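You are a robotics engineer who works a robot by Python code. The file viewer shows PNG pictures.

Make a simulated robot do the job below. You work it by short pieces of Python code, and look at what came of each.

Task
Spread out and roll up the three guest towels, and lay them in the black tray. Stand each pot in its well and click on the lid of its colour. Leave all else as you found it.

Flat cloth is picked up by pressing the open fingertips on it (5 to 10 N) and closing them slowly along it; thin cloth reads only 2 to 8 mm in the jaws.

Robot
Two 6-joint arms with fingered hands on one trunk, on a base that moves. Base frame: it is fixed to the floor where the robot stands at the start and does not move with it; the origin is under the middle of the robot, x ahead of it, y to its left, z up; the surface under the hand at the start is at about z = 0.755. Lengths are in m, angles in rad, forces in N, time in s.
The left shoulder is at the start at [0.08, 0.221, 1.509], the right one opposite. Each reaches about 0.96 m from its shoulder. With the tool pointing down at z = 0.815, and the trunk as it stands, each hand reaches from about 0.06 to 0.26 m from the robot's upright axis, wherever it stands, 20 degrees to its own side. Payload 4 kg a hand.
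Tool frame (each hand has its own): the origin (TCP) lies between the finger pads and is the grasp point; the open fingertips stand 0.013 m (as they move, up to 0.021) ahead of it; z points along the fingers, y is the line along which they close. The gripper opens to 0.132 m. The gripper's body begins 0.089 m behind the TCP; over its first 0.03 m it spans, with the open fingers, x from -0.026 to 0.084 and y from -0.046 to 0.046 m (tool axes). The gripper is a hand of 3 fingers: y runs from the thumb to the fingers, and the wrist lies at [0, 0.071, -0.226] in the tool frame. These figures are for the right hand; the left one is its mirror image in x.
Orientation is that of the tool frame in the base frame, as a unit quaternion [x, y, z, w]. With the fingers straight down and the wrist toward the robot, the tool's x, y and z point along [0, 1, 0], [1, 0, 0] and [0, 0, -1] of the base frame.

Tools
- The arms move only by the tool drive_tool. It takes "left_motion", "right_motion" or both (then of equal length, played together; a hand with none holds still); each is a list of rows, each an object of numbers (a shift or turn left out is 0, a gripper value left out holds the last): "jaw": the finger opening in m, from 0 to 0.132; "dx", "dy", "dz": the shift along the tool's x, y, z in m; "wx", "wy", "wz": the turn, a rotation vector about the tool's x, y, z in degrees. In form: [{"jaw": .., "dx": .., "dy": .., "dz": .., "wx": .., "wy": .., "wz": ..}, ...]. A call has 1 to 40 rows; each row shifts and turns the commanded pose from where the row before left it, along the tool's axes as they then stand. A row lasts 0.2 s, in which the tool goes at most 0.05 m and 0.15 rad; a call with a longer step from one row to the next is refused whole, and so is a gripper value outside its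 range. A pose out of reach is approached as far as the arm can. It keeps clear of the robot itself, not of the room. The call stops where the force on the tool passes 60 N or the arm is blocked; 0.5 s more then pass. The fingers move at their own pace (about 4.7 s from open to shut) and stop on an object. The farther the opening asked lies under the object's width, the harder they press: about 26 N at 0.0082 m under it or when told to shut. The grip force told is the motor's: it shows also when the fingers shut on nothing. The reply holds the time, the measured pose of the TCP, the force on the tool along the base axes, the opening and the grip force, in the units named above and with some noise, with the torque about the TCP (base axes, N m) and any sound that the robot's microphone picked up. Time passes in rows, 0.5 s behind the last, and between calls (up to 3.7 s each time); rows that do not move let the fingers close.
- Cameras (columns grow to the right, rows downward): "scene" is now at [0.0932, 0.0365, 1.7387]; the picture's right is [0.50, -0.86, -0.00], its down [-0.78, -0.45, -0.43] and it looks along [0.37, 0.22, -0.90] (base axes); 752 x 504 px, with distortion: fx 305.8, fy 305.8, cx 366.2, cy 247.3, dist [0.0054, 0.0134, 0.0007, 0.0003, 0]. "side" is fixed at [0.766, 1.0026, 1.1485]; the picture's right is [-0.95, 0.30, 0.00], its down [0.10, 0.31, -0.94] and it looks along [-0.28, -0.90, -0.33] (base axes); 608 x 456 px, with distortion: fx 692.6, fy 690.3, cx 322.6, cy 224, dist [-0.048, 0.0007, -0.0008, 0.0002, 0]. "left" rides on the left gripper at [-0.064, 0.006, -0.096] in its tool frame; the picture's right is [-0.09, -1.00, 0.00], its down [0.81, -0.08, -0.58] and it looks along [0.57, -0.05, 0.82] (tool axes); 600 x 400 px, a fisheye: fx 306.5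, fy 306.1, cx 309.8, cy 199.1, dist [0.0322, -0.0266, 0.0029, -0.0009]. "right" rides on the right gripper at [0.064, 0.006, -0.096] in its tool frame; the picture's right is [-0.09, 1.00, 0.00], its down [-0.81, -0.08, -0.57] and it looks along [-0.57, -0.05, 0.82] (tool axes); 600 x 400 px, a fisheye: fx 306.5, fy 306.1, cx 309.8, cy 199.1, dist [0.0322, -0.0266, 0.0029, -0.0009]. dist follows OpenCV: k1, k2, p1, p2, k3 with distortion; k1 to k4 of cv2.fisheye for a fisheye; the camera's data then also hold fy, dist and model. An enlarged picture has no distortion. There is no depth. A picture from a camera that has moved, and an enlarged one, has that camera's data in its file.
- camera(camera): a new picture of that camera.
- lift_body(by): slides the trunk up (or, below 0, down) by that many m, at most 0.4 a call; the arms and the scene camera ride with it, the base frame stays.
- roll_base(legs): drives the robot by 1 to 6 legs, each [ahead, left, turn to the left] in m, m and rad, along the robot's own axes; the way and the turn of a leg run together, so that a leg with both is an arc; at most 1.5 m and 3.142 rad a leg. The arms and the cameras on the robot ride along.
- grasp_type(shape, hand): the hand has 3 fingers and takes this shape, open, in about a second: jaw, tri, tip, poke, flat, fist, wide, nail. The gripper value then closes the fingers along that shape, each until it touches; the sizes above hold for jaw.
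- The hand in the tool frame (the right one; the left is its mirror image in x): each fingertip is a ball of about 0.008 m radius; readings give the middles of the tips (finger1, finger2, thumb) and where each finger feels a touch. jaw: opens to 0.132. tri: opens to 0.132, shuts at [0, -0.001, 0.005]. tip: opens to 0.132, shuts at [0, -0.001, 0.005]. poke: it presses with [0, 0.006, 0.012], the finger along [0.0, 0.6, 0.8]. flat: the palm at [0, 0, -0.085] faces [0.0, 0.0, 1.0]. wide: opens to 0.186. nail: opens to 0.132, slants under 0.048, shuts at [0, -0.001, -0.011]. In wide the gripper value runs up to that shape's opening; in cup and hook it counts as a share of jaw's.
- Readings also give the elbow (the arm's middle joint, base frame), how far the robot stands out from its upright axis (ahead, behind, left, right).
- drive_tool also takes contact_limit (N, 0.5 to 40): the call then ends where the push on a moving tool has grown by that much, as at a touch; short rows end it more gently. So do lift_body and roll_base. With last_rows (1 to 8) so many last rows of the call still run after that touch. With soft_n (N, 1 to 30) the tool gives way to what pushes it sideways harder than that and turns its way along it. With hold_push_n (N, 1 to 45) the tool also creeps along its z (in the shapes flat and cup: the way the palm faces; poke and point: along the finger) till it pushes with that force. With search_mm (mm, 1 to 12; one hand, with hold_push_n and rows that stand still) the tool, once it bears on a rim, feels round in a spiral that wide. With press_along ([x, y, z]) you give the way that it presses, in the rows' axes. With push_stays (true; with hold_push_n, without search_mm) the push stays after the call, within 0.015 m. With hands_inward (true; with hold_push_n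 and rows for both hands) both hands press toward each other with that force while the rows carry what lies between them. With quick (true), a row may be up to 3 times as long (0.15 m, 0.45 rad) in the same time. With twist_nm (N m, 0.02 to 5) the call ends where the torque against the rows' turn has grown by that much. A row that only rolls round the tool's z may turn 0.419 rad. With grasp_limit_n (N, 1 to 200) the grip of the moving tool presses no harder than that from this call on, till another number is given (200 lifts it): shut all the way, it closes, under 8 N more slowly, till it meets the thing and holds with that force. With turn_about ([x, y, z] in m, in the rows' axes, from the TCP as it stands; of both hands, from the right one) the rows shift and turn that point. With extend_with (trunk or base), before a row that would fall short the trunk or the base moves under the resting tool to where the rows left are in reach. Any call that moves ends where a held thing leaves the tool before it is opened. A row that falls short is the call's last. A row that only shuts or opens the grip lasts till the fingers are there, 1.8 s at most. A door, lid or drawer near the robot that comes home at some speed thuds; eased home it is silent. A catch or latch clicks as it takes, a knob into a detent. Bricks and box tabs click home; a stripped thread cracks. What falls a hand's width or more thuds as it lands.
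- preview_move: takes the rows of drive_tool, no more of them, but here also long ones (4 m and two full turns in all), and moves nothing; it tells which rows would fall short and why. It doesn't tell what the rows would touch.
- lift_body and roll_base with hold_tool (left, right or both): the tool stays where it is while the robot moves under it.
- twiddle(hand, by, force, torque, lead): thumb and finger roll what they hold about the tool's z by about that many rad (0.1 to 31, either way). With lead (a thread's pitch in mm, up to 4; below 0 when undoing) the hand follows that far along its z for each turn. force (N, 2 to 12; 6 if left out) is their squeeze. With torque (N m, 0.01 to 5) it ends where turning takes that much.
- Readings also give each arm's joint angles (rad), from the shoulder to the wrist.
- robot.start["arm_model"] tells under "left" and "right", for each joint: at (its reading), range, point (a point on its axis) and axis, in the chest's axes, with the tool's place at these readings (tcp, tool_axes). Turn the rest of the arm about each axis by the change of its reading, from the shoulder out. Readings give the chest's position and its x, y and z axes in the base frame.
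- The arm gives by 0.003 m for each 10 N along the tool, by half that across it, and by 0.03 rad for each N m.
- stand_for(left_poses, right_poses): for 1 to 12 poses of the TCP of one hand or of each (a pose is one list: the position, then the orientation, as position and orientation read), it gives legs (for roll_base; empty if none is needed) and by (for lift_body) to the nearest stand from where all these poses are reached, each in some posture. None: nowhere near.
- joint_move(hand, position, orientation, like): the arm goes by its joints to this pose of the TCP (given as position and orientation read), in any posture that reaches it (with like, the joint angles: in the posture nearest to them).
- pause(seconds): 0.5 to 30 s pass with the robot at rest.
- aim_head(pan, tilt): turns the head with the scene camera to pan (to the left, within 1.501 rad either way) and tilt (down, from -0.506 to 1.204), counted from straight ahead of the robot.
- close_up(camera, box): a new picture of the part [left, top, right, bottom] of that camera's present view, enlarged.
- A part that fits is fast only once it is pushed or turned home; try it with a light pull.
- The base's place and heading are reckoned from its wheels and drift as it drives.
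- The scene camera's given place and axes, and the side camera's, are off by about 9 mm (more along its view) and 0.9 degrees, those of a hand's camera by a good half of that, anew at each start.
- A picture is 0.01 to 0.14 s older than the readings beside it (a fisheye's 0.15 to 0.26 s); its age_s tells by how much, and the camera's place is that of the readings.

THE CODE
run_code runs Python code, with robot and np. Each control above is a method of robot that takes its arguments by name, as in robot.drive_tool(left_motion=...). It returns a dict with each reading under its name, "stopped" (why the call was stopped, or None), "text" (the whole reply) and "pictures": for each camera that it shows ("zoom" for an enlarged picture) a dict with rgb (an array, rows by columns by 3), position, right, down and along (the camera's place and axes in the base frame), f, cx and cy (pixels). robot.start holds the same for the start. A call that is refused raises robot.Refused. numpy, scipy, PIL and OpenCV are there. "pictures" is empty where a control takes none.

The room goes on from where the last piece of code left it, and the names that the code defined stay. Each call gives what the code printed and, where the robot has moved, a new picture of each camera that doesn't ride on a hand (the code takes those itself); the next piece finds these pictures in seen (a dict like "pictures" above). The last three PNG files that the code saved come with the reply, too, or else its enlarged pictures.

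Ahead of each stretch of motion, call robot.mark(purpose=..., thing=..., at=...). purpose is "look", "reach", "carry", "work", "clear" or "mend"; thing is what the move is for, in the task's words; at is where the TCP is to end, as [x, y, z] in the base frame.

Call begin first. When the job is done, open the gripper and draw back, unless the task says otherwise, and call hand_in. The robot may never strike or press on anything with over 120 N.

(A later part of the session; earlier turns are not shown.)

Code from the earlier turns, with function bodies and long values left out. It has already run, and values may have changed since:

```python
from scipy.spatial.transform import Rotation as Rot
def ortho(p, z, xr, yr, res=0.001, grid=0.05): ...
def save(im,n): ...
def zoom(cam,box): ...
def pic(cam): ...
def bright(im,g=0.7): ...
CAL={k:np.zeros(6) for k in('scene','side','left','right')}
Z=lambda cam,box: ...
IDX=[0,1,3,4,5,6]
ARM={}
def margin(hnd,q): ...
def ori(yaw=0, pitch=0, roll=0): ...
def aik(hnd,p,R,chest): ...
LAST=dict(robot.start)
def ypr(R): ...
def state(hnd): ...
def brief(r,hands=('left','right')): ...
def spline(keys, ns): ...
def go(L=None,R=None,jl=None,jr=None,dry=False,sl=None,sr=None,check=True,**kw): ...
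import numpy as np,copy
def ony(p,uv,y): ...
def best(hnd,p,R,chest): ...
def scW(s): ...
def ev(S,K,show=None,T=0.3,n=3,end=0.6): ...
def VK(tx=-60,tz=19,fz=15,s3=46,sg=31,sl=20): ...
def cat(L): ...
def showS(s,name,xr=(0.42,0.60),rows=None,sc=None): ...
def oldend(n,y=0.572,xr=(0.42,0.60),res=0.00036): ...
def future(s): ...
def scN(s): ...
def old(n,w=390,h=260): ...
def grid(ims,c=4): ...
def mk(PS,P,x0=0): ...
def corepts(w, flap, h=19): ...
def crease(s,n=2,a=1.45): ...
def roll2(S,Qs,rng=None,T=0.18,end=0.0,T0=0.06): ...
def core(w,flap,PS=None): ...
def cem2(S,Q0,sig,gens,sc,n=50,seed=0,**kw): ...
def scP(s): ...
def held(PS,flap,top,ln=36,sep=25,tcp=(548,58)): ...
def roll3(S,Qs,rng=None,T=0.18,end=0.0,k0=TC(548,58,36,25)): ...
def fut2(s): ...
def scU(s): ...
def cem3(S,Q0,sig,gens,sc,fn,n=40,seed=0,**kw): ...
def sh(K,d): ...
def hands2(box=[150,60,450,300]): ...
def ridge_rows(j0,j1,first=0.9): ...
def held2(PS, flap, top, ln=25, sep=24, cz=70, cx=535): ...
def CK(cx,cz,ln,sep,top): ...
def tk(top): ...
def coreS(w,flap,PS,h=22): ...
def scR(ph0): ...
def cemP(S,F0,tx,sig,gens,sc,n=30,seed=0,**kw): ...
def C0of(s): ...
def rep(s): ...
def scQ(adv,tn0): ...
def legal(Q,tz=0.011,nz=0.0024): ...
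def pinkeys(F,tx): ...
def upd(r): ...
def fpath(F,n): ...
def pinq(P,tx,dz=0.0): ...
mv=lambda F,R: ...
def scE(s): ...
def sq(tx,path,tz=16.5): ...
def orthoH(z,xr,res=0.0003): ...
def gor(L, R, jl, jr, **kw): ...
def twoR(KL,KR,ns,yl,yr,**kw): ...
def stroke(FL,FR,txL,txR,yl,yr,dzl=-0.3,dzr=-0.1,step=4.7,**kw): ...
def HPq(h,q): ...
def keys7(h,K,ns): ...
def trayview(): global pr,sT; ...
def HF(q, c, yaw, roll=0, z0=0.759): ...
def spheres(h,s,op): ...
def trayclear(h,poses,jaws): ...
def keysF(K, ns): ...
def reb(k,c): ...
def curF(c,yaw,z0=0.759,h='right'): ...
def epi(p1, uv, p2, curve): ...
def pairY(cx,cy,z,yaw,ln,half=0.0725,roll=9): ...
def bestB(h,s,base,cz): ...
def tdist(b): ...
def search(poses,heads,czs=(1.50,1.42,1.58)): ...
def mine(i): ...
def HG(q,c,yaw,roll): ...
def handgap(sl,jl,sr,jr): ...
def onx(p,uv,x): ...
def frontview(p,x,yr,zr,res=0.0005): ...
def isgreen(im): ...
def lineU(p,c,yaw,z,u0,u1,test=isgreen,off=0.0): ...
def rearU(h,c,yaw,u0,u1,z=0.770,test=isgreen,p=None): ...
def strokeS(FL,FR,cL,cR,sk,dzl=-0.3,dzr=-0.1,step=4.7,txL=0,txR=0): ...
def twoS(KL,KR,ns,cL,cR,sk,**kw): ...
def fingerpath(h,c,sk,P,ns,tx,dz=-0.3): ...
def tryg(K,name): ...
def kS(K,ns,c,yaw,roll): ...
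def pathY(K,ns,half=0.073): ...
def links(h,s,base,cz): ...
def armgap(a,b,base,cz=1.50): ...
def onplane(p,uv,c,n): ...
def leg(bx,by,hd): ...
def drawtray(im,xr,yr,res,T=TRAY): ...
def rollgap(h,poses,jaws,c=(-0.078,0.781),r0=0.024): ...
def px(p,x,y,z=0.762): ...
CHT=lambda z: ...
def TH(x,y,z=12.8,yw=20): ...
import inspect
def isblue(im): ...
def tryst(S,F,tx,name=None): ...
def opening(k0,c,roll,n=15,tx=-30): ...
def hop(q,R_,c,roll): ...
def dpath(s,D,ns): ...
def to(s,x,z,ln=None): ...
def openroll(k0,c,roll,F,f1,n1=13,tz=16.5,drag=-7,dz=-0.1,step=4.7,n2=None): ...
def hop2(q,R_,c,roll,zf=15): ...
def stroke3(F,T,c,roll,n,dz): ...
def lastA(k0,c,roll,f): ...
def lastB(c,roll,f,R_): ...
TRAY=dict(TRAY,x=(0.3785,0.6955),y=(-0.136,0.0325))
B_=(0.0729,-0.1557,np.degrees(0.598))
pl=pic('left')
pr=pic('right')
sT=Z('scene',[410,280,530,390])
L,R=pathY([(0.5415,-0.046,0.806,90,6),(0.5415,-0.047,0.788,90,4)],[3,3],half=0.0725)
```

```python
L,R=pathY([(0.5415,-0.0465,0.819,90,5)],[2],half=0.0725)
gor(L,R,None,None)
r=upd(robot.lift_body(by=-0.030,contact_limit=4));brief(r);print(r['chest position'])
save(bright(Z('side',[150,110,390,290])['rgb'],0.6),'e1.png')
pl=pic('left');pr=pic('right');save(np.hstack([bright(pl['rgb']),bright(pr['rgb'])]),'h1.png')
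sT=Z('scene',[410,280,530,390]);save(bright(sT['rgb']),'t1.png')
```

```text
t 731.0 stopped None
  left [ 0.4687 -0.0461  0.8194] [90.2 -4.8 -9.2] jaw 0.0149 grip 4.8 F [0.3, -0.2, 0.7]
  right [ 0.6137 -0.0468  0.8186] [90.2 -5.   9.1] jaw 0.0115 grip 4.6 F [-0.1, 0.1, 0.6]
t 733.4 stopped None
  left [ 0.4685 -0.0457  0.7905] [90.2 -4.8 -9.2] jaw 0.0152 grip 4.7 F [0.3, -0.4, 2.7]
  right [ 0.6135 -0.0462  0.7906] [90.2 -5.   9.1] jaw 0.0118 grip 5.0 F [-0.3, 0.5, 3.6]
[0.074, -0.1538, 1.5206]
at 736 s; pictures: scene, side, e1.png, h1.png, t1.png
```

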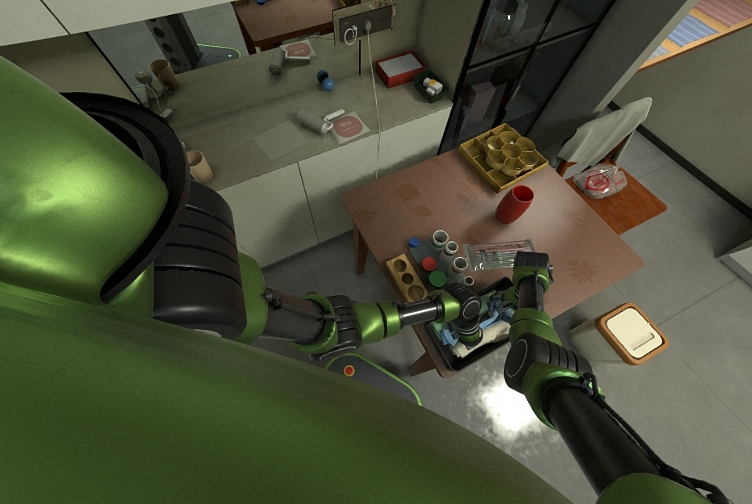

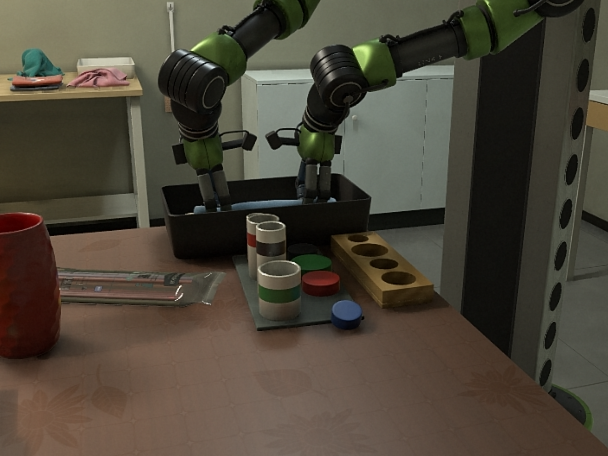

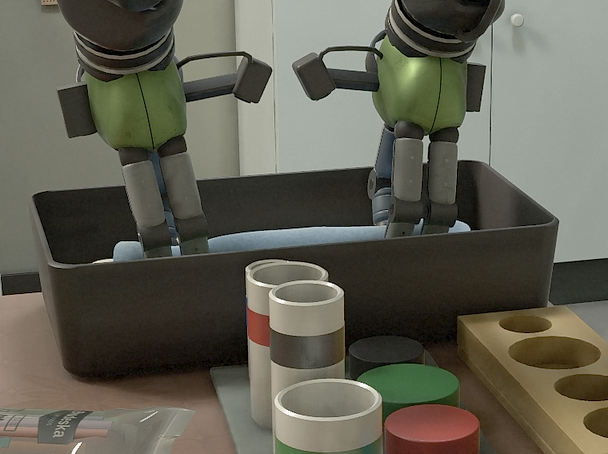

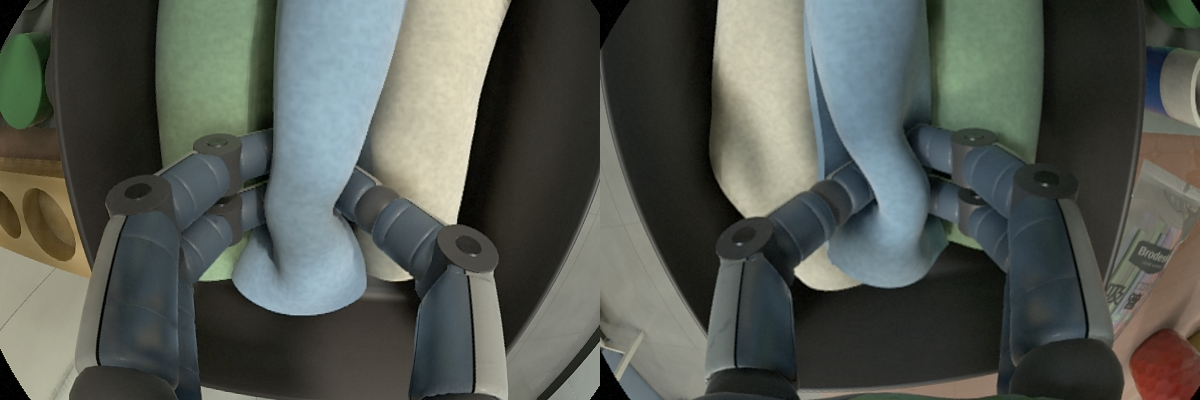

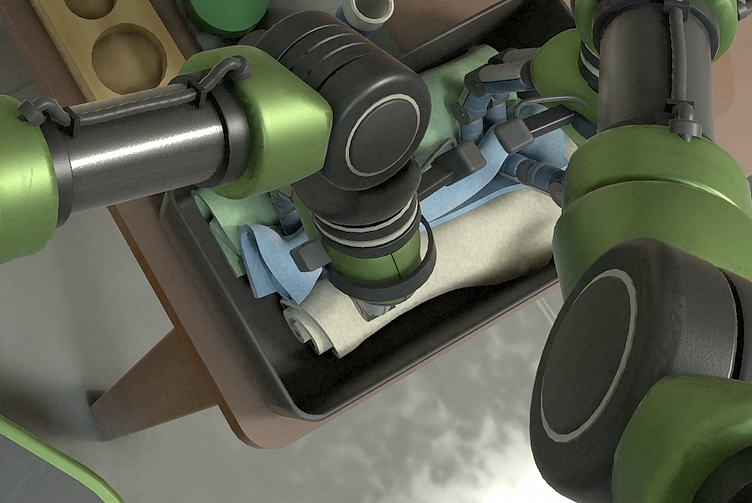

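```python
sl,sr=state('left'),state('right')
dz=[0,0.001,0.003,0.006,0.011,0.019,0.033,0.052,0.075,0.098];J=[0.020,0.026,0.032,0.038,0.043,0.047,0.049,0.049,0.049,0.049]
L=[sl+np.array([0,0,d,0,-60*max(0,d-0.03),0]) for d in dz];R=[sr+np.array([0,0,d,0,-60*max(0,d-0.03),0]) for d in dz]
print(trayclear('left',L,J),trayclear('right',R,J),[tuple(map(float,armgap(a,b,B_,1.52))) for a,b in zip(L,R)][-3:])
robot.mark(purpose='clear',thing='blue guest towel',at=[float(v) for v in R[-1][:3]])
gor(L,R,J,J)
save(bright(Z('side',[150,110,390,290])['rgb'],0.6),'e1.png')
pl=pic('left');pr=pic('right');save(np.hstack([bright(pl['rgb']),bright(pr['rgb'])]),'h1.png')
sT=Z('scene',[410,280,530,390]);save(bright(sT['rgb']),'t1.png')
```

```text
(0.0179, 5, np.int64(13), array([0.453, 0.001, 0.833])) (0.0184, 5, np.int64(4), array([0.629, 0.001, 0.834])) [(0.18, 0.143), (0.11, 0.136), (0.05, 0.131)]
t 740.2 stopped None
  left [ 0.4686 -0.0464  0.8879] [90.2 -8.7 -9. ] jaw 0.048 grip 0.0 F [0.1, -0.2, 0.1]
  right [ 0.6126 -0.0466  0.8874] [90.2 -8.9  9. ] jaw 0.049 grip 0.0 F [0.2, 0.1, 0.2]
at 740 s; pictures: scene, side, e1.png, h1.png, t1.png
```

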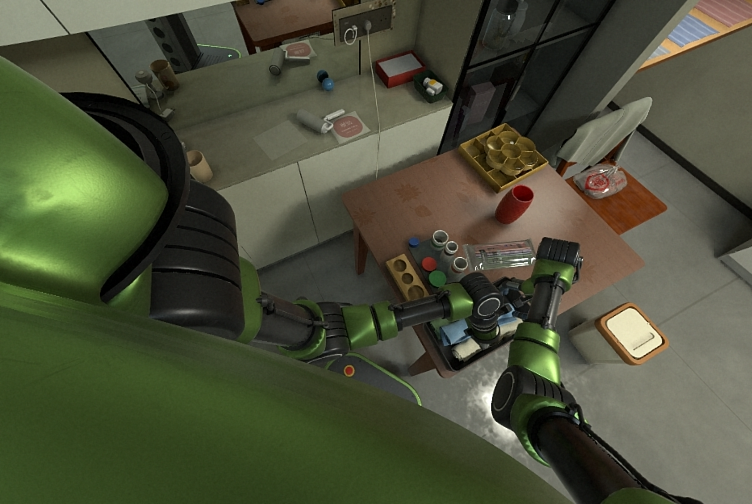

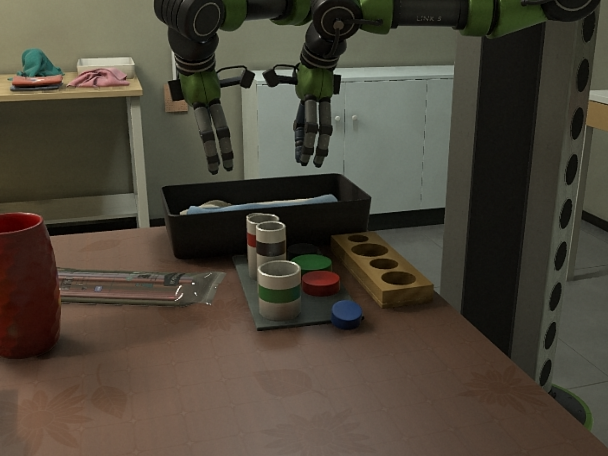

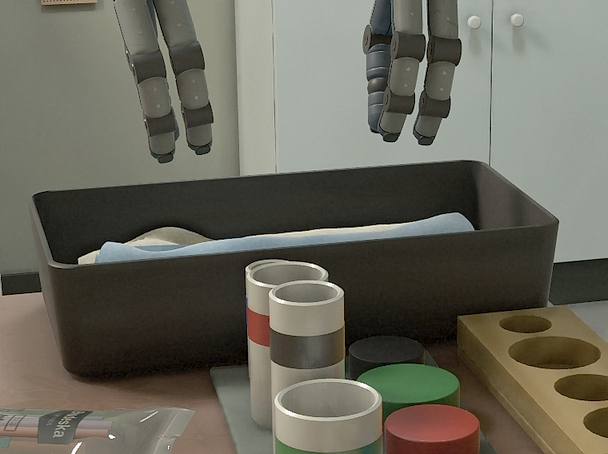

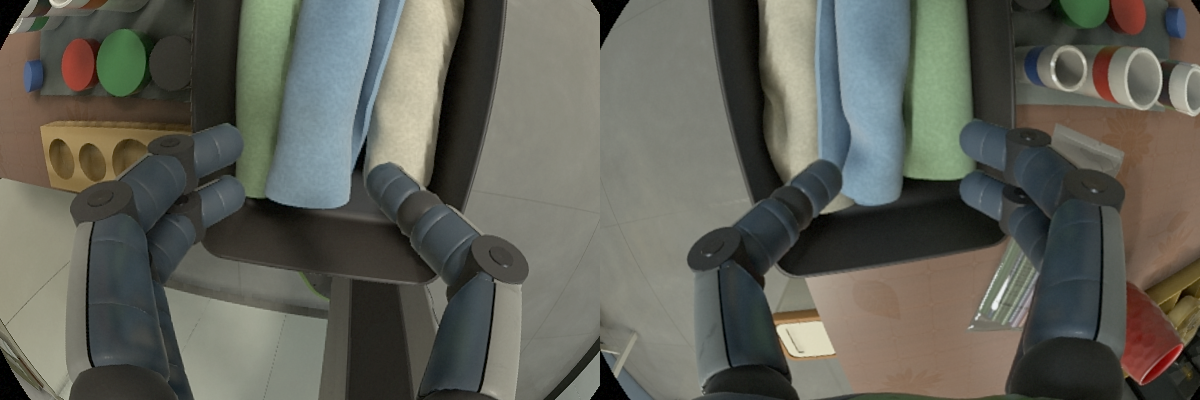

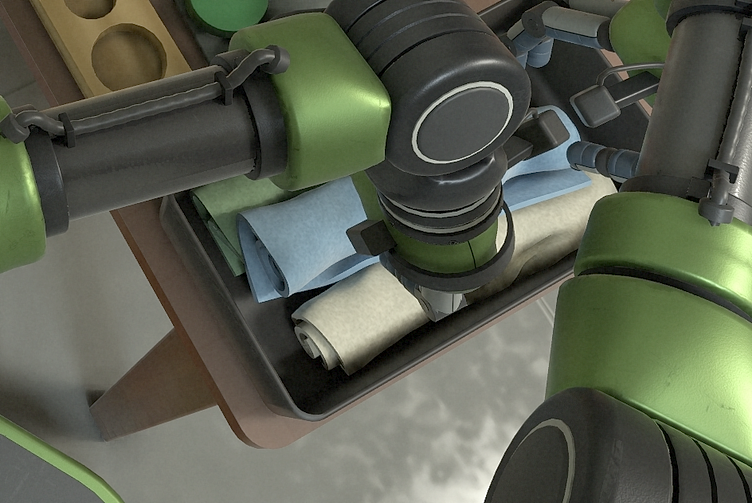

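```python
sT=Z('scene',[428,312,478,368]);save(bright(sT['rgb'],0.6),'t1.png')
zl=zoom('left',[200,0,480,240]);zr=zoom('right',[130,0,410,240]);save(np.hstack([bright(zl['rgb'],0.7),bright(zr['rgb'],0.7)]),'h1.png')
xr,yr=(0.37,0.71),(-0.15,0.05)
ims=[drawtray(bright(ortho(p,0.795,xr,yr,0.0006,0.02),0.6),xr,yr,0.0006,TRAY) for p in(pl,pr)]
save(np.hstack(ims),'o1.png')
```

```text
at 740 s; pictures: t1.png, h1.png, o1.png
```

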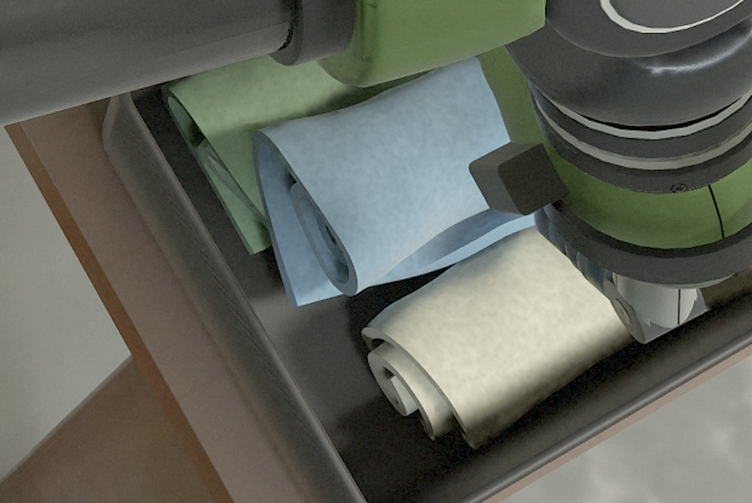

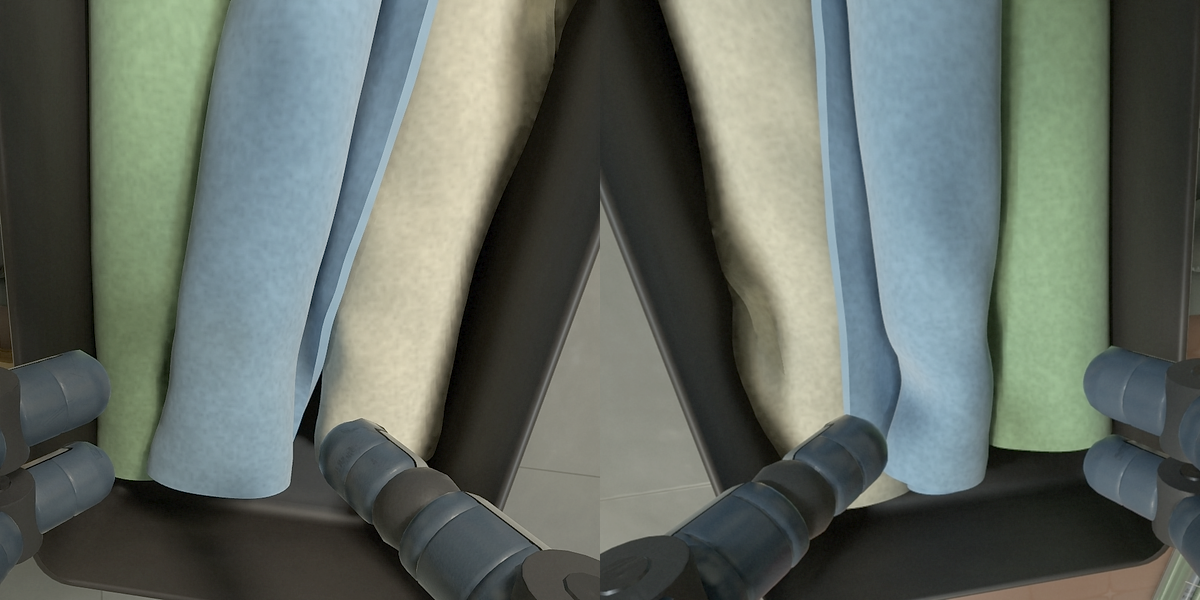

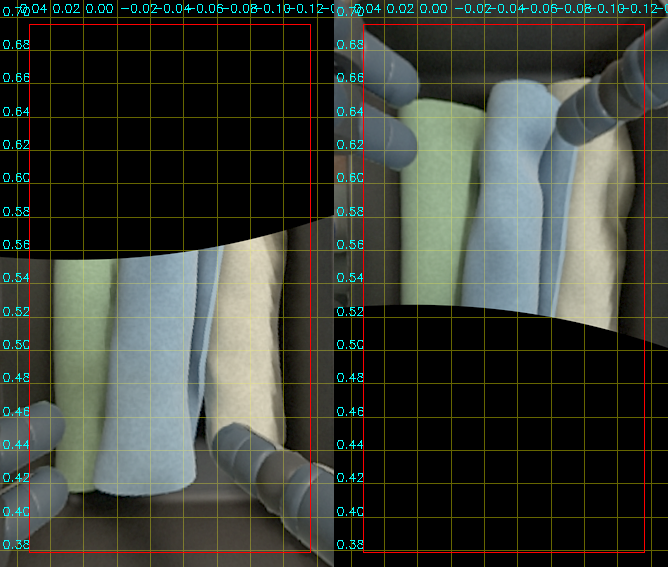

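```python
d2=Z('side',[270,180,370,240]);save(bright(d2['rgb'],0.6),'e1.png')
dA=Z('side',[150,110,390,290])
print(np.round(ony(dA,[(455,213),(420,221),(380,226),(300,233),(200,240),(110,243)],-0.03),4).tolist())
print(np.round(onx(sT,[(255,132),(300,185),(355,292),(298,305),(272,230),(165,88),(250,252),(362,328),(470,447)],0.413),3).tolist())
for ln in(-20,-10,0):
    for (y,z) in((-0.02,0.83),(-0.06,0.81)):
        a=pairY(0.53,y,z,90,ln)[0];print(ln,y,z,armgap(a,state('right'),B_,1.52),handgap(a,0.012,state('right'),0.049)[0],trayclear('left',[a],0.012))
```

```text
[[0.4347, -0.03, 0.8246], [0.4584, -0.03, 0.8211], [0.4853, -0.03, 0.82], [0.538, -0.03, 0.8198], [0.602, -0.03, 0.8206], [0.6576, -0.03, 0.8235]]
[[0.413, -0.011, 0.831], [0.413, -0.032, 0.845], [0.413, -0.068, 0.837], [0.413, -0.063, 0.773], [0.413, -0.038, 0.791], [0.413, 0.021, 0.764], [0.413, -0.04, 0.754], [0.413, -0.078, 0.824], [0.413, -0.122, 0.859]]
-20 -0.02 0.83 (np.float64(0.06), 0.234) 0.0716 (0.0024, 0, np.int64(13), array([0.443, 0.018, 0.835]))
-20 -0.06 0.81 (np.float64(0.06), 0.228) 0.0677 (0.0256, 0, np.int64(2), array([ 0.463, -0.007,  0.835]))
-10 -0.02 0.83 (np.float64(0.06), 0.222) 0.0648 (0.007, 0, np.int64(13), array([0.443, 0.016, 0.841]))
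-10 -0.06 0.81 (np.float64(0.06), 0.218) 0.0619 (0.0322, 0, np.int64(11), array([ 0.439, -0.013,  0.84 ]))
0 -0.02 0.83 (np.float64(0.06), 0.203) 0.0532 (0.0106, 0, np.int64(14), array([0.444, 0.01 , 0.838]))
0 -0.06 0.81 (np.float64(0.06), 0.187) 0.0574 (0.0224, 0, np.int64(21), array([ 0.451, -0.105,  0.851]))
at 740 s; pictures: e1.png
```

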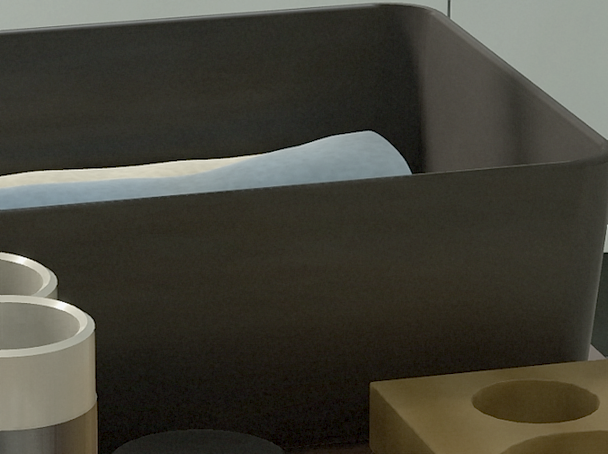

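```python
def LF(y,z,ln,sep=26.5,x=0.447):
    return HF(((y)*1e3,(z-0.759)*1e3,ln,sep),(x,0.0),90,-4)
K=[state('left'),LF(-0.010,0.856,-2),LF(-0.008,0.834,-6),LF(-0.015,0.823,-8),LF(-0.030,0.814,-10),LF(-0.046,0.805,-12),LF(-0.050,0.801,-12)]
L=spline(K,[5,2,2,2,2,1]);L+=[L[-1]]+spline([L[-1],LF(-0.050,0.83,-10),LF(-0.035,0.885,0)],[2,3])
JL=list(np.maximum(0.010,0.048-0.0058*np.arange(1,len(L)+1)))
R=spline([state('right'),[0.615,-0.12,0.915,78,-16,7],[0.58,-0.22,0.94,55,-24,3],[0.52,-0.28,0.94,34,-28,0]],[4,4,4]);R+=[R[-1]]*(len(L)-len(R))
print(trayclear('left',L,JL),trayclear('right',R,0.049),[tuple(map(float,armgap(a,b,B_,1.52))) for a,b in zip(L,R)][::2])
go(L,R,JL,0.049,dry=True)
```

```text
(0.014, 7, np.int64(14), array([0.434, 0.007, 0.839])) (0.0546, 1, np.int64(25), array([ 0.611, -0.112,  0.891])) [(0.04, 0.155), (0.02, 0.211), (0.0, 0.262), (0.0, 0.308), (0.05, 0.33), (0.1, 0.337), (0.13, 0.335), (0.13, 0.333), (0.13, 0.317), (0.13, 0.3)]
left margin,row,joint (np.float64(0.57), 4, 4) max step 0.58 end q [-0.15 -0.26  1.84  0.69 -1.43  1.65]
right out of reach at 0 [  0.614  -0.063   0.895  88.102 -10.576   8.642]
20 rows; right hand would fall short: row 12 (row 12: the arm would meet the robot's body; short by 0.005 m and 0.017 rad; the last pose is in reach with the trunk moved by 0.05 m; with extend_with the robot looks for a place from which the rows are in reach)
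left fingertips at the last pose, as now bent (base frame): [[0.46, -0.016, 0.884], [0.436, -0.016, 0.882], [0.448, -0.081, 0.885]]
right fingertips at the last pose, as now bent (base frame): [[0.539, -0.253, 0.95], [0.552, -0.273, 0.95], [0.497, -0.296, 0.92]]
at 740 s; pictures: scene, side
```

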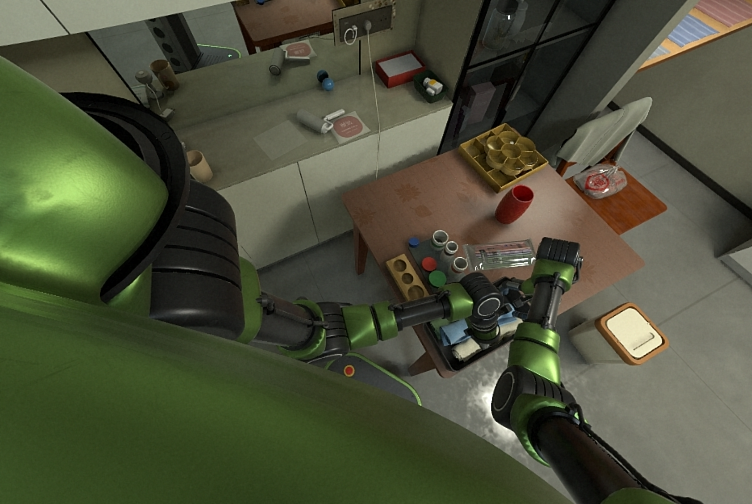

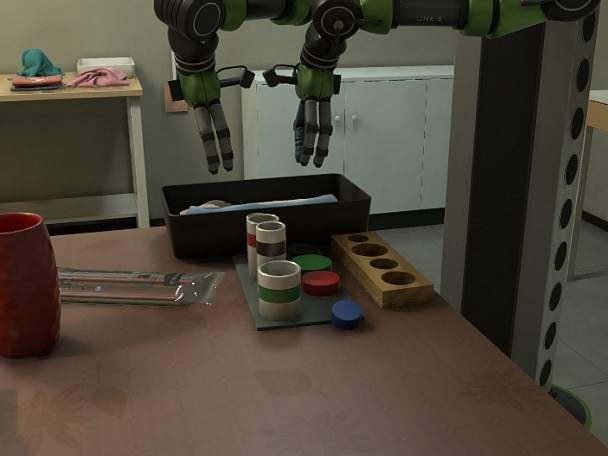

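```python
print(CAL)
PT=[(0.585,0.246,0.80),(0.585,0.246,0.86),(0.58,0.187,0.835),(0.58,0.187,0.90),(0.573,0.07,0.81),(0.573,0.07,0.88),(0.512,0.288,0.775),(0.51,0.075,0.775),(0.419,0.227,0.82),(0.419,0.227,0.89),(0.419,0.175,0.90),(0.419,0.069,0.81),(0.419,0.069,0.88),(0.419,0.119,0.80)]
for h,stands in(('left',[(0.07,-0.156,34),(0.07,-0.156,0),(0.07,-0.07,0),(0.07,0.0,0),(0.03,-0.07,0),(0.0,-0.07,0)]),('right',[(0.07,0.36,0),(0.07,0.25,0),(0.03,0.36,0)])):
    for b in stands:
        for cz in(1.52,1.55,1.585):
            m=[bestB(h,list(p)+[0,0,0],b,cz)[0] for p in PT];print(h,b,cz,np.round(m,2).tolist())
```

```text
{'scene': array([ 0.0019, -0.0011,  0.0025,  0.0009,  0.011 ,  0.0014]), 'side': array([ 0.0009,  0.0011, -0.0003,  0.003 , -0.004 , -0.0074]), 'left': array([0., 0., 0., 0., 0., 0.]), 'right': array([0., 0., 0., 0., 0., 0.]), 'side0': array([ 0.0005,  0.0029, -0.0054,  0.003 , -0.004 , -0.0074])}
left (0.07, -0.156, 34) 1.52 [-9.0, -9.0, -9.0, -9.0, -9.0, -9.0, -9.0, -9.0, 0.11, -0.14, -0.21, 0.07, -0.18, 0.12]
left (0.07, -0.156, 34) 1.55 [-9.0, -9.0, -9.0, -9.0, -9.0, -9.0, -9.0, -9.0, 0.28, -0.04, -0.12, 0.21, -0.08, 0.29]
left (0.07, -0.156, 34) 1.585 [-9.0, -9.0, -9.0, -9.0, -9.0, -9.0, -9.0, -9.0, -9.0, 0.09, 0.01, -9.0, 0.05, -9.0]
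left (0.07, -0.156, 0) 1.52 [-9.0, 0.05, 0.08, -0.16, 0.11, -0.16, 0.36, 0.13, -0.0, -0.2, -0.28, -0.05, -0.26, -0.01]
left (0.07, -0.156, 0) 1.55 [-9.0, 0.21, 0.24, -0.06, 0.29, -0.05, -9.0, 0.28, 0.09, -0.12, -0.19, 0.04, -0.17, 0.09]
left (0.07, -0.156, 0) 1.585 [-9.0, -9.0, -9.0, 0.08, -9.0, 0.09, -9.0, -9.0, 0.21, -0.02, -0.09, 0.16, -0.07, 0.21]
left (0.07, -0.07, 0) 1.52 [0.27, -0.04, 0.02, -0.21, 0.14, -0.14, 0.21, 0.15, -0.06, -0.27, -0.32, -0.03, -0.24, -0.02]
left (0.07, -0.07, 0) 1.55 [-9.0, 0.09, 0.16, -0.11, 0.34, -0.03, 0.39, 0.3, 0.03, -0.18, -0.23, 0.06, -0.15, 0.08]
left (0.07, -0.07, 0) 1.585 [-9.0, 0.32, -9.0, 0.02, -9.0, 0.11, -9.0, -9.0, 0.15, -0.08, -0.13, 0.18, -0.05, 0.2]
left (0.07, 0.0, 0) 1.52 [0.21, -0.07, 0.02, -0.21, 0.21, -0.09, 0.15, 0.21, -0.08, -0.29, -0.31, 0.02, -0.19, 0.01]
left (0.07, 0.0, 0) 1.55 [-9.0, 0.05, 0.16, -0.11, -9.0, 0.02, 0.3, 0.39, 0.01, -0.2, -0.22, 0.11, -0.1, 0.11]
left (0.07, 0.0, 0) 1.585 [-9.0, 0.25, -9.0, 0.02, -9.0, 0.18, -9.0, -9.0, 0.13, -0.1, -0.12, 0.24, 0.0, 0.23]
left (0.03, -0.07, 0) 1.52 [-9.0, 0.08, 0.16, -0.13, -9.0, -0.06, 0.35, 0.25, -0.05, -0.26, -0.31, -0.02, -0.23, -0.0]
left (0.03, -0.07, 0) 1.55 [-9.0, -9.0, -9.0, -0.02, -9.0, 0.07, -9.0, -9.0, 0.05, -0.18, -0.22, 0.08, -0.15, 0.1]
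left (0.03, -0.07, 0) 1.585 [-9.0, -9.0, -9.0, 0.16, -9.0, -9.0, -9.0, -9.0, 0.17, -0.07, -0.12, 0.21, -0.04, 0.24]
left (0.0, -0.07, 0) 1.52 [-9.0, -9.0, -9.0, -0.04, -9.0, 0.04, -9.0, -9.0, -0.04, -0.25, -0.3, -0.0, -0.22, 0.02]
left (0.0, -0.07, 0) 1.55 [-9.0, -9.0, -9.0, 0.12, -9.0, -9.0, -9.0, -9.0, 0.07, -0.16, -0.21, 0.11, -0.13, 0.13]
left (0.0, -0.07, 0) 1.585 [-9.0, -9.0, -9.0, -9.0, -9.0, -9.0, -9.0, -9.0, 0.21, -0.05, -0.1, 0.26, -0.02, 0.28]
right (0.07, 0.36, 0) 1.52 [0.28, -0.03, 0.02, -0.21, 0.12, -0.15, 0.22, 0.14, -0.06, -0.26, -0.32, -0.04, -0.25, -0.02]
right (0.07, 0.36, 0) 1.55 [-9.0, 0.1, 0.16, -0.11, 0.32, -0.04, 0.41, 0.29, 0.03, -0.18, -0.23, 0.06, -0.16, 0.08]
right (0.07, 0.36, 0) 1.585 [-9.0, 0.29, -9.0, 0.02, -9.0, 0.1, -9.0, -9.0, 0.15, -0.07, -0.13, 0.18, -0.05, 0.2]
right (0.07, 0.25, 0) 1.52 [-9.0, 0.11, 0.12, -0.14, 0.11, -0.15, -9.0, 0.14, 0.03, -0.17, -0.25, -0.05, -0.26, 0.0]
right (0.07, 0.25, 0) 1.55 [-9.0, -9.0, 0.32, -0.03, 0.3, -0.05, -9.0, 0.28, 0.12, -0.09, -0.16, 0.05, -0.17, 0.1]
right (0.07, 0.25, 0) 1.585 [-9.0, -9.0, -9.0, 0.12, -9.0, 0.09, -9.0, -9.0, 0.25, 0.02, -0.06, 0.17, -0.06, 0.23]
right (0.03, 0.36, 0) 1.52 [-9.0, 0.09, 0.17, -0.13, -9.0, -0.07, 0.32, 0.24, -0.05, -0.26, -0.31, -0.03, -0.24, -0.01]
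right (0.03, 0.36, 0) 1.55 [-9.0, -9.0, -9.0, -0.02, -9.0, 0.06, -9.0, -9.0, 0.05, -0.17, -0.22, 0.07, -0.15, 0.1]
right (0.03, 0.36, 0) 1.585 [-9.0, -9.0, -9.0, 0.17, -9.0, -9.0, -9.0, -9.0, 0.18, -0.07, -0.12, 0.21, -0.04, 0.23]
at 740 s; pictures: none, as the robot has not moved
```

```python
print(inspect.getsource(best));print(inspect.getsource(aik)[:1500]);print({h:np.round(ARM[h]['rng'],2).tolist() if 'rng' in ARM[h] else ARM[h].keys() for h in ARM})
PT2=[(0.585,0.246,0.80),(0.58,0.187,0.90),(0.573,0.07,0.81),(0.512,0.288,0.775),(0.51,0.075,0.775),(0.419,0.227,0.89),(0.419,0.175,0.90),(0.419,0.069,0.81),(0.419,0.119,0.80)]
for h,b in(('left',(0.07,-0.07,0)),('left',(0.07,-0.156,34)),('right',(0.07,-0.156,34))):
    for cz in(1.46,1.52):
        print(h,b,cz)
        for yaw in(-170,-135,-90,-45,0,30,45,60,90,135,150,170,180):
            m=[bestB(h,list(p)+[yaw,0,0],b,cz)[0] for p in PT2];print('  ',yaw,np.round(m,2).tolist())
```

```text
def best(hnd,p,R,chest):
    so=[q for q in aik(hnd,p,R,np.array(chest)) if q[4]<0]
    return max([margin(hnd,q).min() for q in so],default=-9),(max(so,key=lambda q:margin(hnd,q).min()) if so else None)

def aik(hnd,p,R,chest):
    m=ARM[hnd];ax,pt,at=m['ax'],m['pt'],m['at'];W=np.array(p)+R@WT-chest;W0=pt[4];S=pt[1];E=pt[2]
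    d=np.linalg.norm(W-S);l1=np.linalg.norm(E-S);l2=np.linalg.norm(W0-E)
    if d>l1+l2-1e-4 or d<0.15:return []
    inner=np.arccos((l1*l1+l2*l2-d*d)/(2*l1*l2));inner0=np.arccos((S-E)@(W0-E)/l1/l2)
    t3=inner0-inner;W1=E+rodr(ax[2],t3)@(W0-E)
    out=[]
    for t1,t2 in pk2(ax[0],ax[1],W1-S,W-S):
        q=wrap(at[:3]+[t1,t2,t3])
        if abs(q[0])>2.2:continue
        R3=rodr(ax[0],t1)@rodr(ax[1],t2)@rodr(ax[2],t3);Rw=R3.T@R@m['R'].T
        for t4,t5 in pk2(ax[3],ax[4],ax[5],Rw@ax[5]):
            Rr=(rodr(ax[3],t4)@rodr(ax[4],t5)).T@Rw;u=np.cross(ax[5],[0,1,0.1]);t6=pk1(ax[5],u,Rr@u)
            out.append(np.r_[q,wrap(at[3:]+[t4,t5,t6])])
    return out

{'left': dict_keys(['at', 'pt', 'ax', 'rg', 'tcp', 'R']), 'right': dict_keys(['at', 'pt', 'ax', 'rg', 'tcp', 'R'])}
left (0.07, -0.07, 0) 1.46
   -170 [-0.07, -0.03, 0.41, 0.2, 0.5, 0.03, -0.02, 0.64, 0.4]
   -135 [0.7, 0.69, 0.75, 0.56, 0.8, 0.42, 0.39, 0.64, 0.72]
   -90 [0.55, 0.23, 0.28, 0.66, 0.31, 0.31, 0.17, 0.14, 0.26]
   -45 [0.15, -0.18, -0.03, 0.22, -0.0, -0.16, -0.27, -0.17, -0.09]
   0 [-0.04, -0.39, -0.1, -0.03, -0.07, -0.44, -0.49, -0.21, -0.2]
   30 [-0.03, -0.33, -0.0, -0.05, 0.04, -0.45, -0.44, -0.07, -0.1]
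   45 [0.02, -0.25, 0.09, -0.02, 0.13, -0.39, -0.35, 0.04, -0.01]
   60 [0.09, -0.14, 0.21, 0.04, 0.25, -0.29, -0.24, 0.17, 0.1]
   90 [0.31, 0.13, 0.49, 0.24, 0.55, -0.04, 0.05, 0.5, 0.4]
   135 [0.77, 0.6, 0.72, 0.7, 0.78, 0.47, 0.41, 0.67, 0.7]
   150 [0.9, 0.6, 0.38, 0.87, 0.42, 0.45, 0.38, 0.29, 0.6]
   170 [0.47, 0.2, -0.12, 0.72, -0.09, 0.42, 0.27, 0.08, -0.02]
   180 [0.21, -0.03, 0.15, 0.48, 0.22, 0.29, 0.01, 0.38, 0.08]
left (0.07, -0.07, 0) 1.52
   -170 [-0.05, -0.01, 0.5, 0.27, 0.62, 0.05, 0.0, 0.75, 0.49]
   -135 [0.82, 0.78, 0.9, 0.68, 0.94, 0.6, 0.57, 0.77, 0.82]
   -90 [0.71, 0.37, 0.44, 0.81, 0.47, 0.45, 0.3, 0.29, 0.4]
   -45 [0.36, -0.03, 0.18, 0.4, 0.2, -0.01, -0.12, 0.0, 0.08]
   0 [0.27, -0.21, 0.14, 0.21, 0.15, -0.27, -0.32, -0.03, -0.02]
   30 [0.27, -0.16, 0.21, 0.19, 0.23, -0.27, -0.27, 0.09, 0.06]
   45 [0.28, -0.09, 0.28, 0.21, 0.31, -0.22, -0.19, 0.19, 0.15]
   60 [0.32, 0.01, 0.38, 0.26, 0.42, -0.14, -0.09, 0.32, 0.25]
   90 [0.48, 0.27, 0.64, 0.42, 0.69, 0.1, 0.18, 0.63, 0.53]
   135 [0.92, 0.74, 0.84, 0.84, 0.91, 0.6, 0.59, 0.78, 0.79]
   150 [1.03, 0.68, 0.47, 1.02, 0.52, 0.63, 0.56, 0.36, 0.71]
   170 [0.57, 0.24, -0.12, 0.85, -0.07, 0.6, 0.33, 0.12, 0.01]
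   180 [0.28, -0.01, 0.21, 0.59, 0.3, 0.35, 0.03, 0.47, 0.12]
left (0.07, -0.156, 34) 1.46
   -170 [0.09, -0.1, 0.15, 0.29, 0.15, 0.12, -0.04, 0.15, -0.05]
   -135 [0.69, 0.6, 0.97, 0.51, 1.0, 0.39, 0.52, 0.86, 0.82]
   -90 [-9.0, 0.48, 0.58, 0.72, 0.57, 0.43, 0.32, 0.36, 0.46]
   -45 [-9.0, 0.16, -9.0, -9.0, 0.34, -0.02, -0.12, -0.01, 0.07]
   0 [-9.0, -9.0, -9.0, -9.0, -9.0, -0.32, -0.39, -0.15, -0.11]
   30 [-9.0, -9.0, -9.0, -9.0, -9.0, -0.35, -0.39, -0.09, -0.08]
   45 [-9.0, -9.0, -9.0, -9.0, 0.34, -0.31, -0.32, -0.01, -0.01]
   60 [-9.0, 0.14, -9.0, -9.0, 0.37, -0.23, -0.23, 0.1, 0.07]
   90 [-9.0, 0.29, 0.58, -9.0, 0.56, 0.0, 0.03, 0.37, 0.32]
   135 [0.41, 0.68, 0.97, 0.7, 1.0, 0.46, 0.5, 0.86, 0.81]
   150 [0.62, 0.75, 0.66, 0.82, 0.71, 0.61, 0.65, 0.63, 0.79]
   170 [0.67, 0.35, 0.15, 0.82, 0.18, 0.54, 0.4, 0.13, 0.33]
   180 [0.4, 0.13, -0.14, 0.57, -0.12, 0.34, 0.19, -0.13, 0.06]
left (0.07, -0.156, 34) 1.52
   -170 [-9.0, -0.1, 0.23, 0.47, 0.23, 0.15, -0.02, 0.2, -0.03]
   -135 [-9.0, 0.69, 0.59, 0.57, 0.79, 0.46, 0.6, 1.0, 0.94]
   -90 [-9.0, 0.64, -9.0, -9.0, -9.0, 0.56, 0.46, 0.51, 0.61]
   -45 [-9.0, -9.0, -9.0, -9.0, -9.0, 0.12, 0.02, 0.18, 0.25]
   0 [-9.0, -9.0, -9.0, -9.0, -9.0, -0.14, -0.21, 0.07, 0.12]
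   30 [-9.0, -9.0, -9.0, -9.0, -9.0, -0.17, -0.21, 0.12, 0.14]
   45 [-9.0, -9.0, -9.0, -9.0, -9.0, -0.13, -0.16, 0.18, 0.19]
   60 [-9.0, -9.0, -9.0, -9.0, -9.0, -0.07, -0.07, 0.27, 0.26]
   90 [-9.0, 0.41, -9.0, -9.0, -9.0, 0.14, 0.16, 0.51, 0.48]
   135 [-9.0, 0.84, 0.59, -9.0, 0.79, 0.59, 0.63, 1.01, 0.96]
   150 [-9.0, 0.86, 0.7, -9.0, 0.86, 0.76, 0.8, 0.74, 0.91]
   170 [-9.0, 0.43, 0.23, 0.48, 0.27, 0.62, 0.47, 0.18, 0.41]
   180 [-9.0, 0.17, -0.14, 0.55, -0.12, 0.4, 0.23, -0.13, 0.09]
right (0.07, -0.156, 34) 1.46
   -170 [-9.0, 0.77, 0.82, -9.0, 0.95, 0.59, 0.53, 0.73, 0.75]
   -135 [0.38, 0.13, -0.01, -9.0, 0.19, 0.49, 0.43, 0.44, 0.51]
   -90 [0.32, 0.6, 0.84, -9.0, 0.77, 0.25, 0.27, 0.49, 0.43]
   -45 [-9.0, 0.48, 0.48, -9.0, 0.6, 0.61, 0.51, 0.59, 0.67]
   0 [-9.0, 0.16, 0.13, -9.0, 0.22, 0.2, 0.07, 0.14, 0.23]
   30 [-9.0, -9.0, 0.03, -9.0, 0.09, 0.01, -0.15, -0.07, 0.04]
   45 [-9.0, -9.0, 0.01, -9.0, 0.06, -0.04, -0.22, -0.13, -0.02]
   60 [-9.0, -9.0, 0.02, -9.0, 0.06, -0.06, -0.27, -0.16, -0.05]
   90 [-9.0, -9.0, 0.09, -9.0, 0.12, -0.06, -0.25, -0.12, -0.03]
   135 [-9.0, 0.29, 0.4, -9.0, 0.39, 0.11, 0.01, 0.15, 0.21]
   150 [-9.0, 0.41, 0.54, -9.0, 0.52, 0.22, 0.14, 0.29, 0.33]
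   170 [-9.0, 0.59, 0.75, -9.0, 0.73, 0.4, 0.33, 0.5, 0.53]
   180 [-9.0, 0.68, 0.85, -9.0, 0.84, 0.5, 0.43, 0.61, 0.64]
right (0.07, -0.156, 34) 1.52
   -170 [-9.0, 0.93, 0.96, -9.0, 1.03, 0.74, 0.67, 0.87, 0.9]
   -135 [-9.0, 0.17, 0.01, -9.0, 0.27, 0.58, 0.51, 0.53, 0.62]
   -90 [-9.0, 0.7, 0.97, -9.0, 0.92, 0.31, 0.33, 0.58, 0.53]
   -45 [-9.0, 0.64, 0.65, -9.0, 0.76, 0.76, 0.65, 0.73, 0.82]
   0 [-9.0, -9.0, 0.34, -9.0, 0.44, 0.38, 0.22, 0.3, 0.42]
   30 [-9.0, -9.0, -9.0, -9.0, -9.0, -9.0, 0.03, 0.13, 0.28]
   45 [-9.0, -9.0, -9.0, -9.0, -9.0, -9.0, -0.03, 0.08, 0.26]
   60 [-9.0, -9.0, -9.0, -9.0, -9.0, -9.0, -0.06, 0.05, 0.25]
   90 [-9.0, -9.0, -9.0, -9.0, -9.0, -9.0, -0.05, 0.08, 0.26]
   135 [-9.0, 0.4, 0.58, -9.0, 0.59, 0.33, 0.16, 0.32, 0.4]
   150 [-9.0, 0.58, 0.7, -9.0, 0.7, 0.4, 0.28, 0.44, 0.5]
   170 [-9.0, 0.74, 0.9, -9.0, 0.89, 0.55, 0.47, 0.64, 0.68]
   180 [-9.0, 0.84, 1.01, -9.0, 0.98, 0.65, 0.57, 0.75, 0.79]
at 740 s; pictures: none, as the robot has not moved
```

```python
POT={'G':[0.5845,0.2457,0.026,0.822],'K':[0.5813,0.1873,0.019,0.857],'R':[0.578,0.127,0.0225,0.847],'B':[0.573,0.070,0.015,0.83]}
LID={'B':[0.5116,0.288,0.019,0.776],'R':[0.5144,0.189,0.025,0.777],'G':[0.511,0.131,0.029,0.777],'K':[0.508,0.0755,0.0215,0.777]}
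WELL={'R':[0.4185,0.227],'K':[0.4186,0.175],'G':[0.4188,0.119],'B':[0.4189,0.069]}
BOX=[(0.382,0.455,0.044,0.260,0.781),(0.3785,0.6955,-0.136,0.0325,0.83)]
def clear(h,s,op,cyl):
    C,r=spheres(h,s,op);w=(9,'')
    for n,(x,y,rr,t) in cyl.items():
        d=np.hypot(np.maximum(np.hypot(C[:,0]-x,C[:,1]-y)-rr,0),np.maximum(C[:,2]-t,0))-r
        if d.min()<w[0]:w=(d.min(),n)
    for i,(x0,x1,y0,y1,t) in enumerate(BOX):
        d=np.linalg.norm(np.maximum(np.c_[x0-C[:,0],y0-C[:,1],C[:,2]-t],np.c_[C[:,0]-x1,C[:,1]-y1,0*r]).clip(0),axis=1)-r
        if d.min()<w[0]:w=(d.min(),('rack','tray')[i])
    return round(w[0]*1e3),w[1]
def scene_(placed,lidded,skip):
    o={}
    for k in POT:
        if 'p'+k!=skip:o['p'+k]=POT[k] if k not in placed else WELL[k]+[POT[k][2]+(0.003 if k in lidded else 0),POT[k][3]+(0.005 if k in lidded else 0.002)]
        if k not in lidded and 'l'+k!=skip:o['l'+k]=LID[k]
    return o
YW=[120,135,150,165,180]
for h in('left','right'):
  print(h)
  for k in 'BRKG':
    x,y,r_,t=POT[k];print(' pick pot',k,[clear(h,[x,y,t-0.012,yw,0,0],2*r_+0.016,scene_('','','p'+k)) for yw in YW])
    print(' set  pot',k,[clear(h,WELL[k]+[t-0.012,yw,0,0],2*r_+0.016,scene_('BRKG','','p'+k)) for yw in YW])
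  for k in 'BRKG':
    x,y,r_,t=LID[k];print(' pick lid',k,'all pots set',[clear(h,[x,y,t-0.002,yw,0,0],2*r_+0.012,scene_('BRKG','','l'+k)) for yw in YW])
    print(' set  lid',k,[clear(h,WELL[k]+[POT[k][3]+0.003,yw,0,0],2*r_+0.012,scene_('BRKG','BRKG','p'+k)) for yw in YW])
```

```text
left
 pick pot B [(-10, 'pR'), (0, 'pR'), (9, 'tray'), (18, 'pR'), (15, 'tray')]
 set  pot B [(-9, 'pG'), (-9, 'pG'), (-3, 'pG'), (5, 'pG'), (14, 'pG')]
 pick pot R [(-8, 'pK'), (5, 'pK'), (15, 'pK'), (26, 'pK'), (32, 'pB')]
 set  pot R [(-3, 'pK'), (8, 'pK'), (18, 'pK'), (28, 'pK'), (28, 'pK')]
 pick pot K [(4, 'pR'), (10, 'pG'), (14, 'pG'), (22, 'pG'), (26, 'pR')]
 set  pot K [(-9, 'pR'), (-7, 'pR'), (3, 'pR'), (12, 'pR'), (22, 'pR')]
 pick pot G [(1, 'pK'), (15, 'pK'), (26, 'pK'), (27, 'lB'), (29, 'lB')]
 set  pot G [(-11, 'pK'), (0, 'pK'), (11, 'pK'), (15, 'rack'), (16, 'rack')]
 pick lid B all pots set [(33, 'lR'), (40, 'rack'), (32, 'rack'), (20, 'rack'), (8, 'rack')]
 set  lid B [(-8, 'pG'), (-8, 'pG'), (-6, 'pG'), (3, 'pG'), (12, 'pG')]
 pick lid R all pots set [(-5, 'lG'), (5, 'lG'), (0, 'rack'), (-1, 'rack'), (0, 'rack')]
 set  lid R [(-6, 'pK'), (5, 'pK'), (16, 'pK'), (25, 'pK'), (25, 'pK')]
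 pick lid K all pots set [(-12, 'tray'), (-9, 'lG'), (-3, 'rack'), (-4, 'rack'), (-4, 'rack')]
 set  lid K [(-6, 'pR'), (-6, 'pR'), (0, 'pR'), (10, 'pR'), (19, 'pR')]
 pick lid G all pots set [(-9, 'lR'), (-2, 'lR'), (-3, 'rack'), (-4, 'rack'), (-3, 'rack')]
 set  lid G [(-10, 'pK'), (-3, 'pK'), (8, 'pK'), (20, 'pK'), (30, 'pK')]
right
 pick pot B [(-10, 'pR'), (0, 'pR'), (9, 'tray'), (18, 'pR'), (15, 'tray')]
 set  pot B [(-9, 'pG'), (-9, 'pG'), (-3, 'pG'), (5, 'pG'), (14, 'pG')]
 pick pot R [(-8, 'pK'), (5, 'pK'), (15, 'pK'), (26, 'pK'), (32, 'pB')]
 set  pot R [(-3, 'pK'), (8, 'pK'), (18, 'pK'), (28, 'pK'), (28, 'pK')]
 pick pot K [(4, 'pR'), (10, 'pG'), (14, 'pG'), (22, 'pG'), (26, 'pR')]
 set  pot K [(-9, 'pR'), (-7, 'pR'), (3, 'pR'), (12, 'pR'), (22, 'pR')]
 pick pot G [(1, 'pK'), (15, 'pK'), (26, 'pK'), (27, 'lB'), (29, 'lB')]
 set  pot G [(-11, 'pK'), (0, 'pK'), (11, 'pK'), (15, 'rack'), (16, 'rack')]
 pick lid B all pots set [(16, 'pR'), (15, 'pR'), (22, 'pR'), (20, 'rack'), (8, 'rack')]
 set  lid B [(-8, 'pG'), (-8, 'pG'), (-6, 'pG'), (3, 'pG'), (12, 'pG')]
 pick lid R all pots set [(-5, 'lG'), (5, 'lG'), (0, 'rack'), (-1, 'rack'), (0, 'rack')]
 set  lid R [(-6, 'pK'), (5, 'pK'), (16, 'pK'), (25, 'pK'), (25, 'pK')]
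 pick lid K all pots set [(-12, 'tray'), (-9, 'lG'), (-3, 'rack'), (-4, 'rack'), (-4, 'rack')]
 set  lid K [(-6, 'pR'), (-6, 'pR'), (0, 'pR'), (10, 'pR'), (19, 'pR')]
 pick lid G all pots set [(-9, 'lR'), (-2, 'lR'), (-3, 'rack'), (-4, 'rack'), (-3, 'rack')]
 set  lid G [(-10, 'pK'), (-3, 'pK'), (8, 'pK'), (20, 'pK'), (30, 'pK')]
at 740 s; pictures: none, as the robot has not moved
```

```python
def chk(hnd,poses,chest=None,q=None,show=True):
    x,y,hd=LAST['robot x, y, heading'];Rb=Rot.from_euler('z',-hd).as_matrix();cz=LAST['chest position'][2] if chest is None else chest
    q=np.array(LAST[hnd+'_joint angles'])[IDX] if q is None else q;worst=(9,0,0);mj=0
    for i,s in enumerate(poses):
        so=aik(hnd,Rb@(np.array(s[:3])-[x,y,0]),Rb@ori(*s[3:6]),np.array([0.0035,0,cz]))
        if not so: print(hnd,'out of reach at',i,np.round(s,3));return None
        q2=min(so,key=lambda a:np.abs(a-q).sum());mj=max(mj,np.abs(q2-q).max());q=q2;m=margin(hnd,q)
        if m.min()<worst[0]:worst=(round(float(m.min()),2),i,int(m.argmin()))
    if show:print(hnd,'margin,row,joint',worst,'max step %.2f'%mj,'end q',np.round(q,2))
    return q
R=spline([state('right'),[0.622,-0.11,0.91,80,-18,7],[0.625,-0.20,0.94,58,-28,3],[0.61,-0.27,0.95,36,-34,0]],[4,4,4]);R+=[R[-1]]*(len(L)-len(R))
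print(trayclear('right',R,0.049))
go(L,R,JL,0.049,dry=True);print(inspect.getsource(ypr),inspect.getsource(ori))
```

```text
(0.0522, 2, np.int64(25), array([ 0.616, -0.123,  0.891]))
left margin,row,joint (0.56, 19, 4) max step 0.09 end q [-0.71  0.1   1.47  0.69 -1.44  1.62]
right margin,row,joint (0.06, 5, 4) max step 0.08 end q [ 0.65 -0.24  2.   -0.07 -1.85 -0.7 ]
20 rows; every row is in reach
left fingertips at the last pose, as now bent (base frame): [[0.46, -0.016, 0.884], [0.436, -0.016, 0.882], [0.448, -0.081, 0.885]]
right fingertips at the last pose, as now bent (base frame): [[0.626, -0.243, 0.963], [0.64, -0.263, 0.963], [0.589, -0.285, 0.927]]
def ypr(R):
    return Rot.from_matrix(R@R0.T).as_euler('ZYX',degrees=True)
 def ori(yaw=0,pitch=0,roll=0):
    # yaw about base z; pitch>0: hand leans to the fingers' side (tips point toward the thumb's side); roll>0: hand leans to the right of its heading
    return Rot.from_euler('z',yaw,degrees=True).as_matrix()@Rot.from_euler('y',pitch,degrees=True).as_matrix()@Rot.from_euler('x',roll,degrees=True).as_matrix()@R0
at 740 s; pictures: scene, side
```

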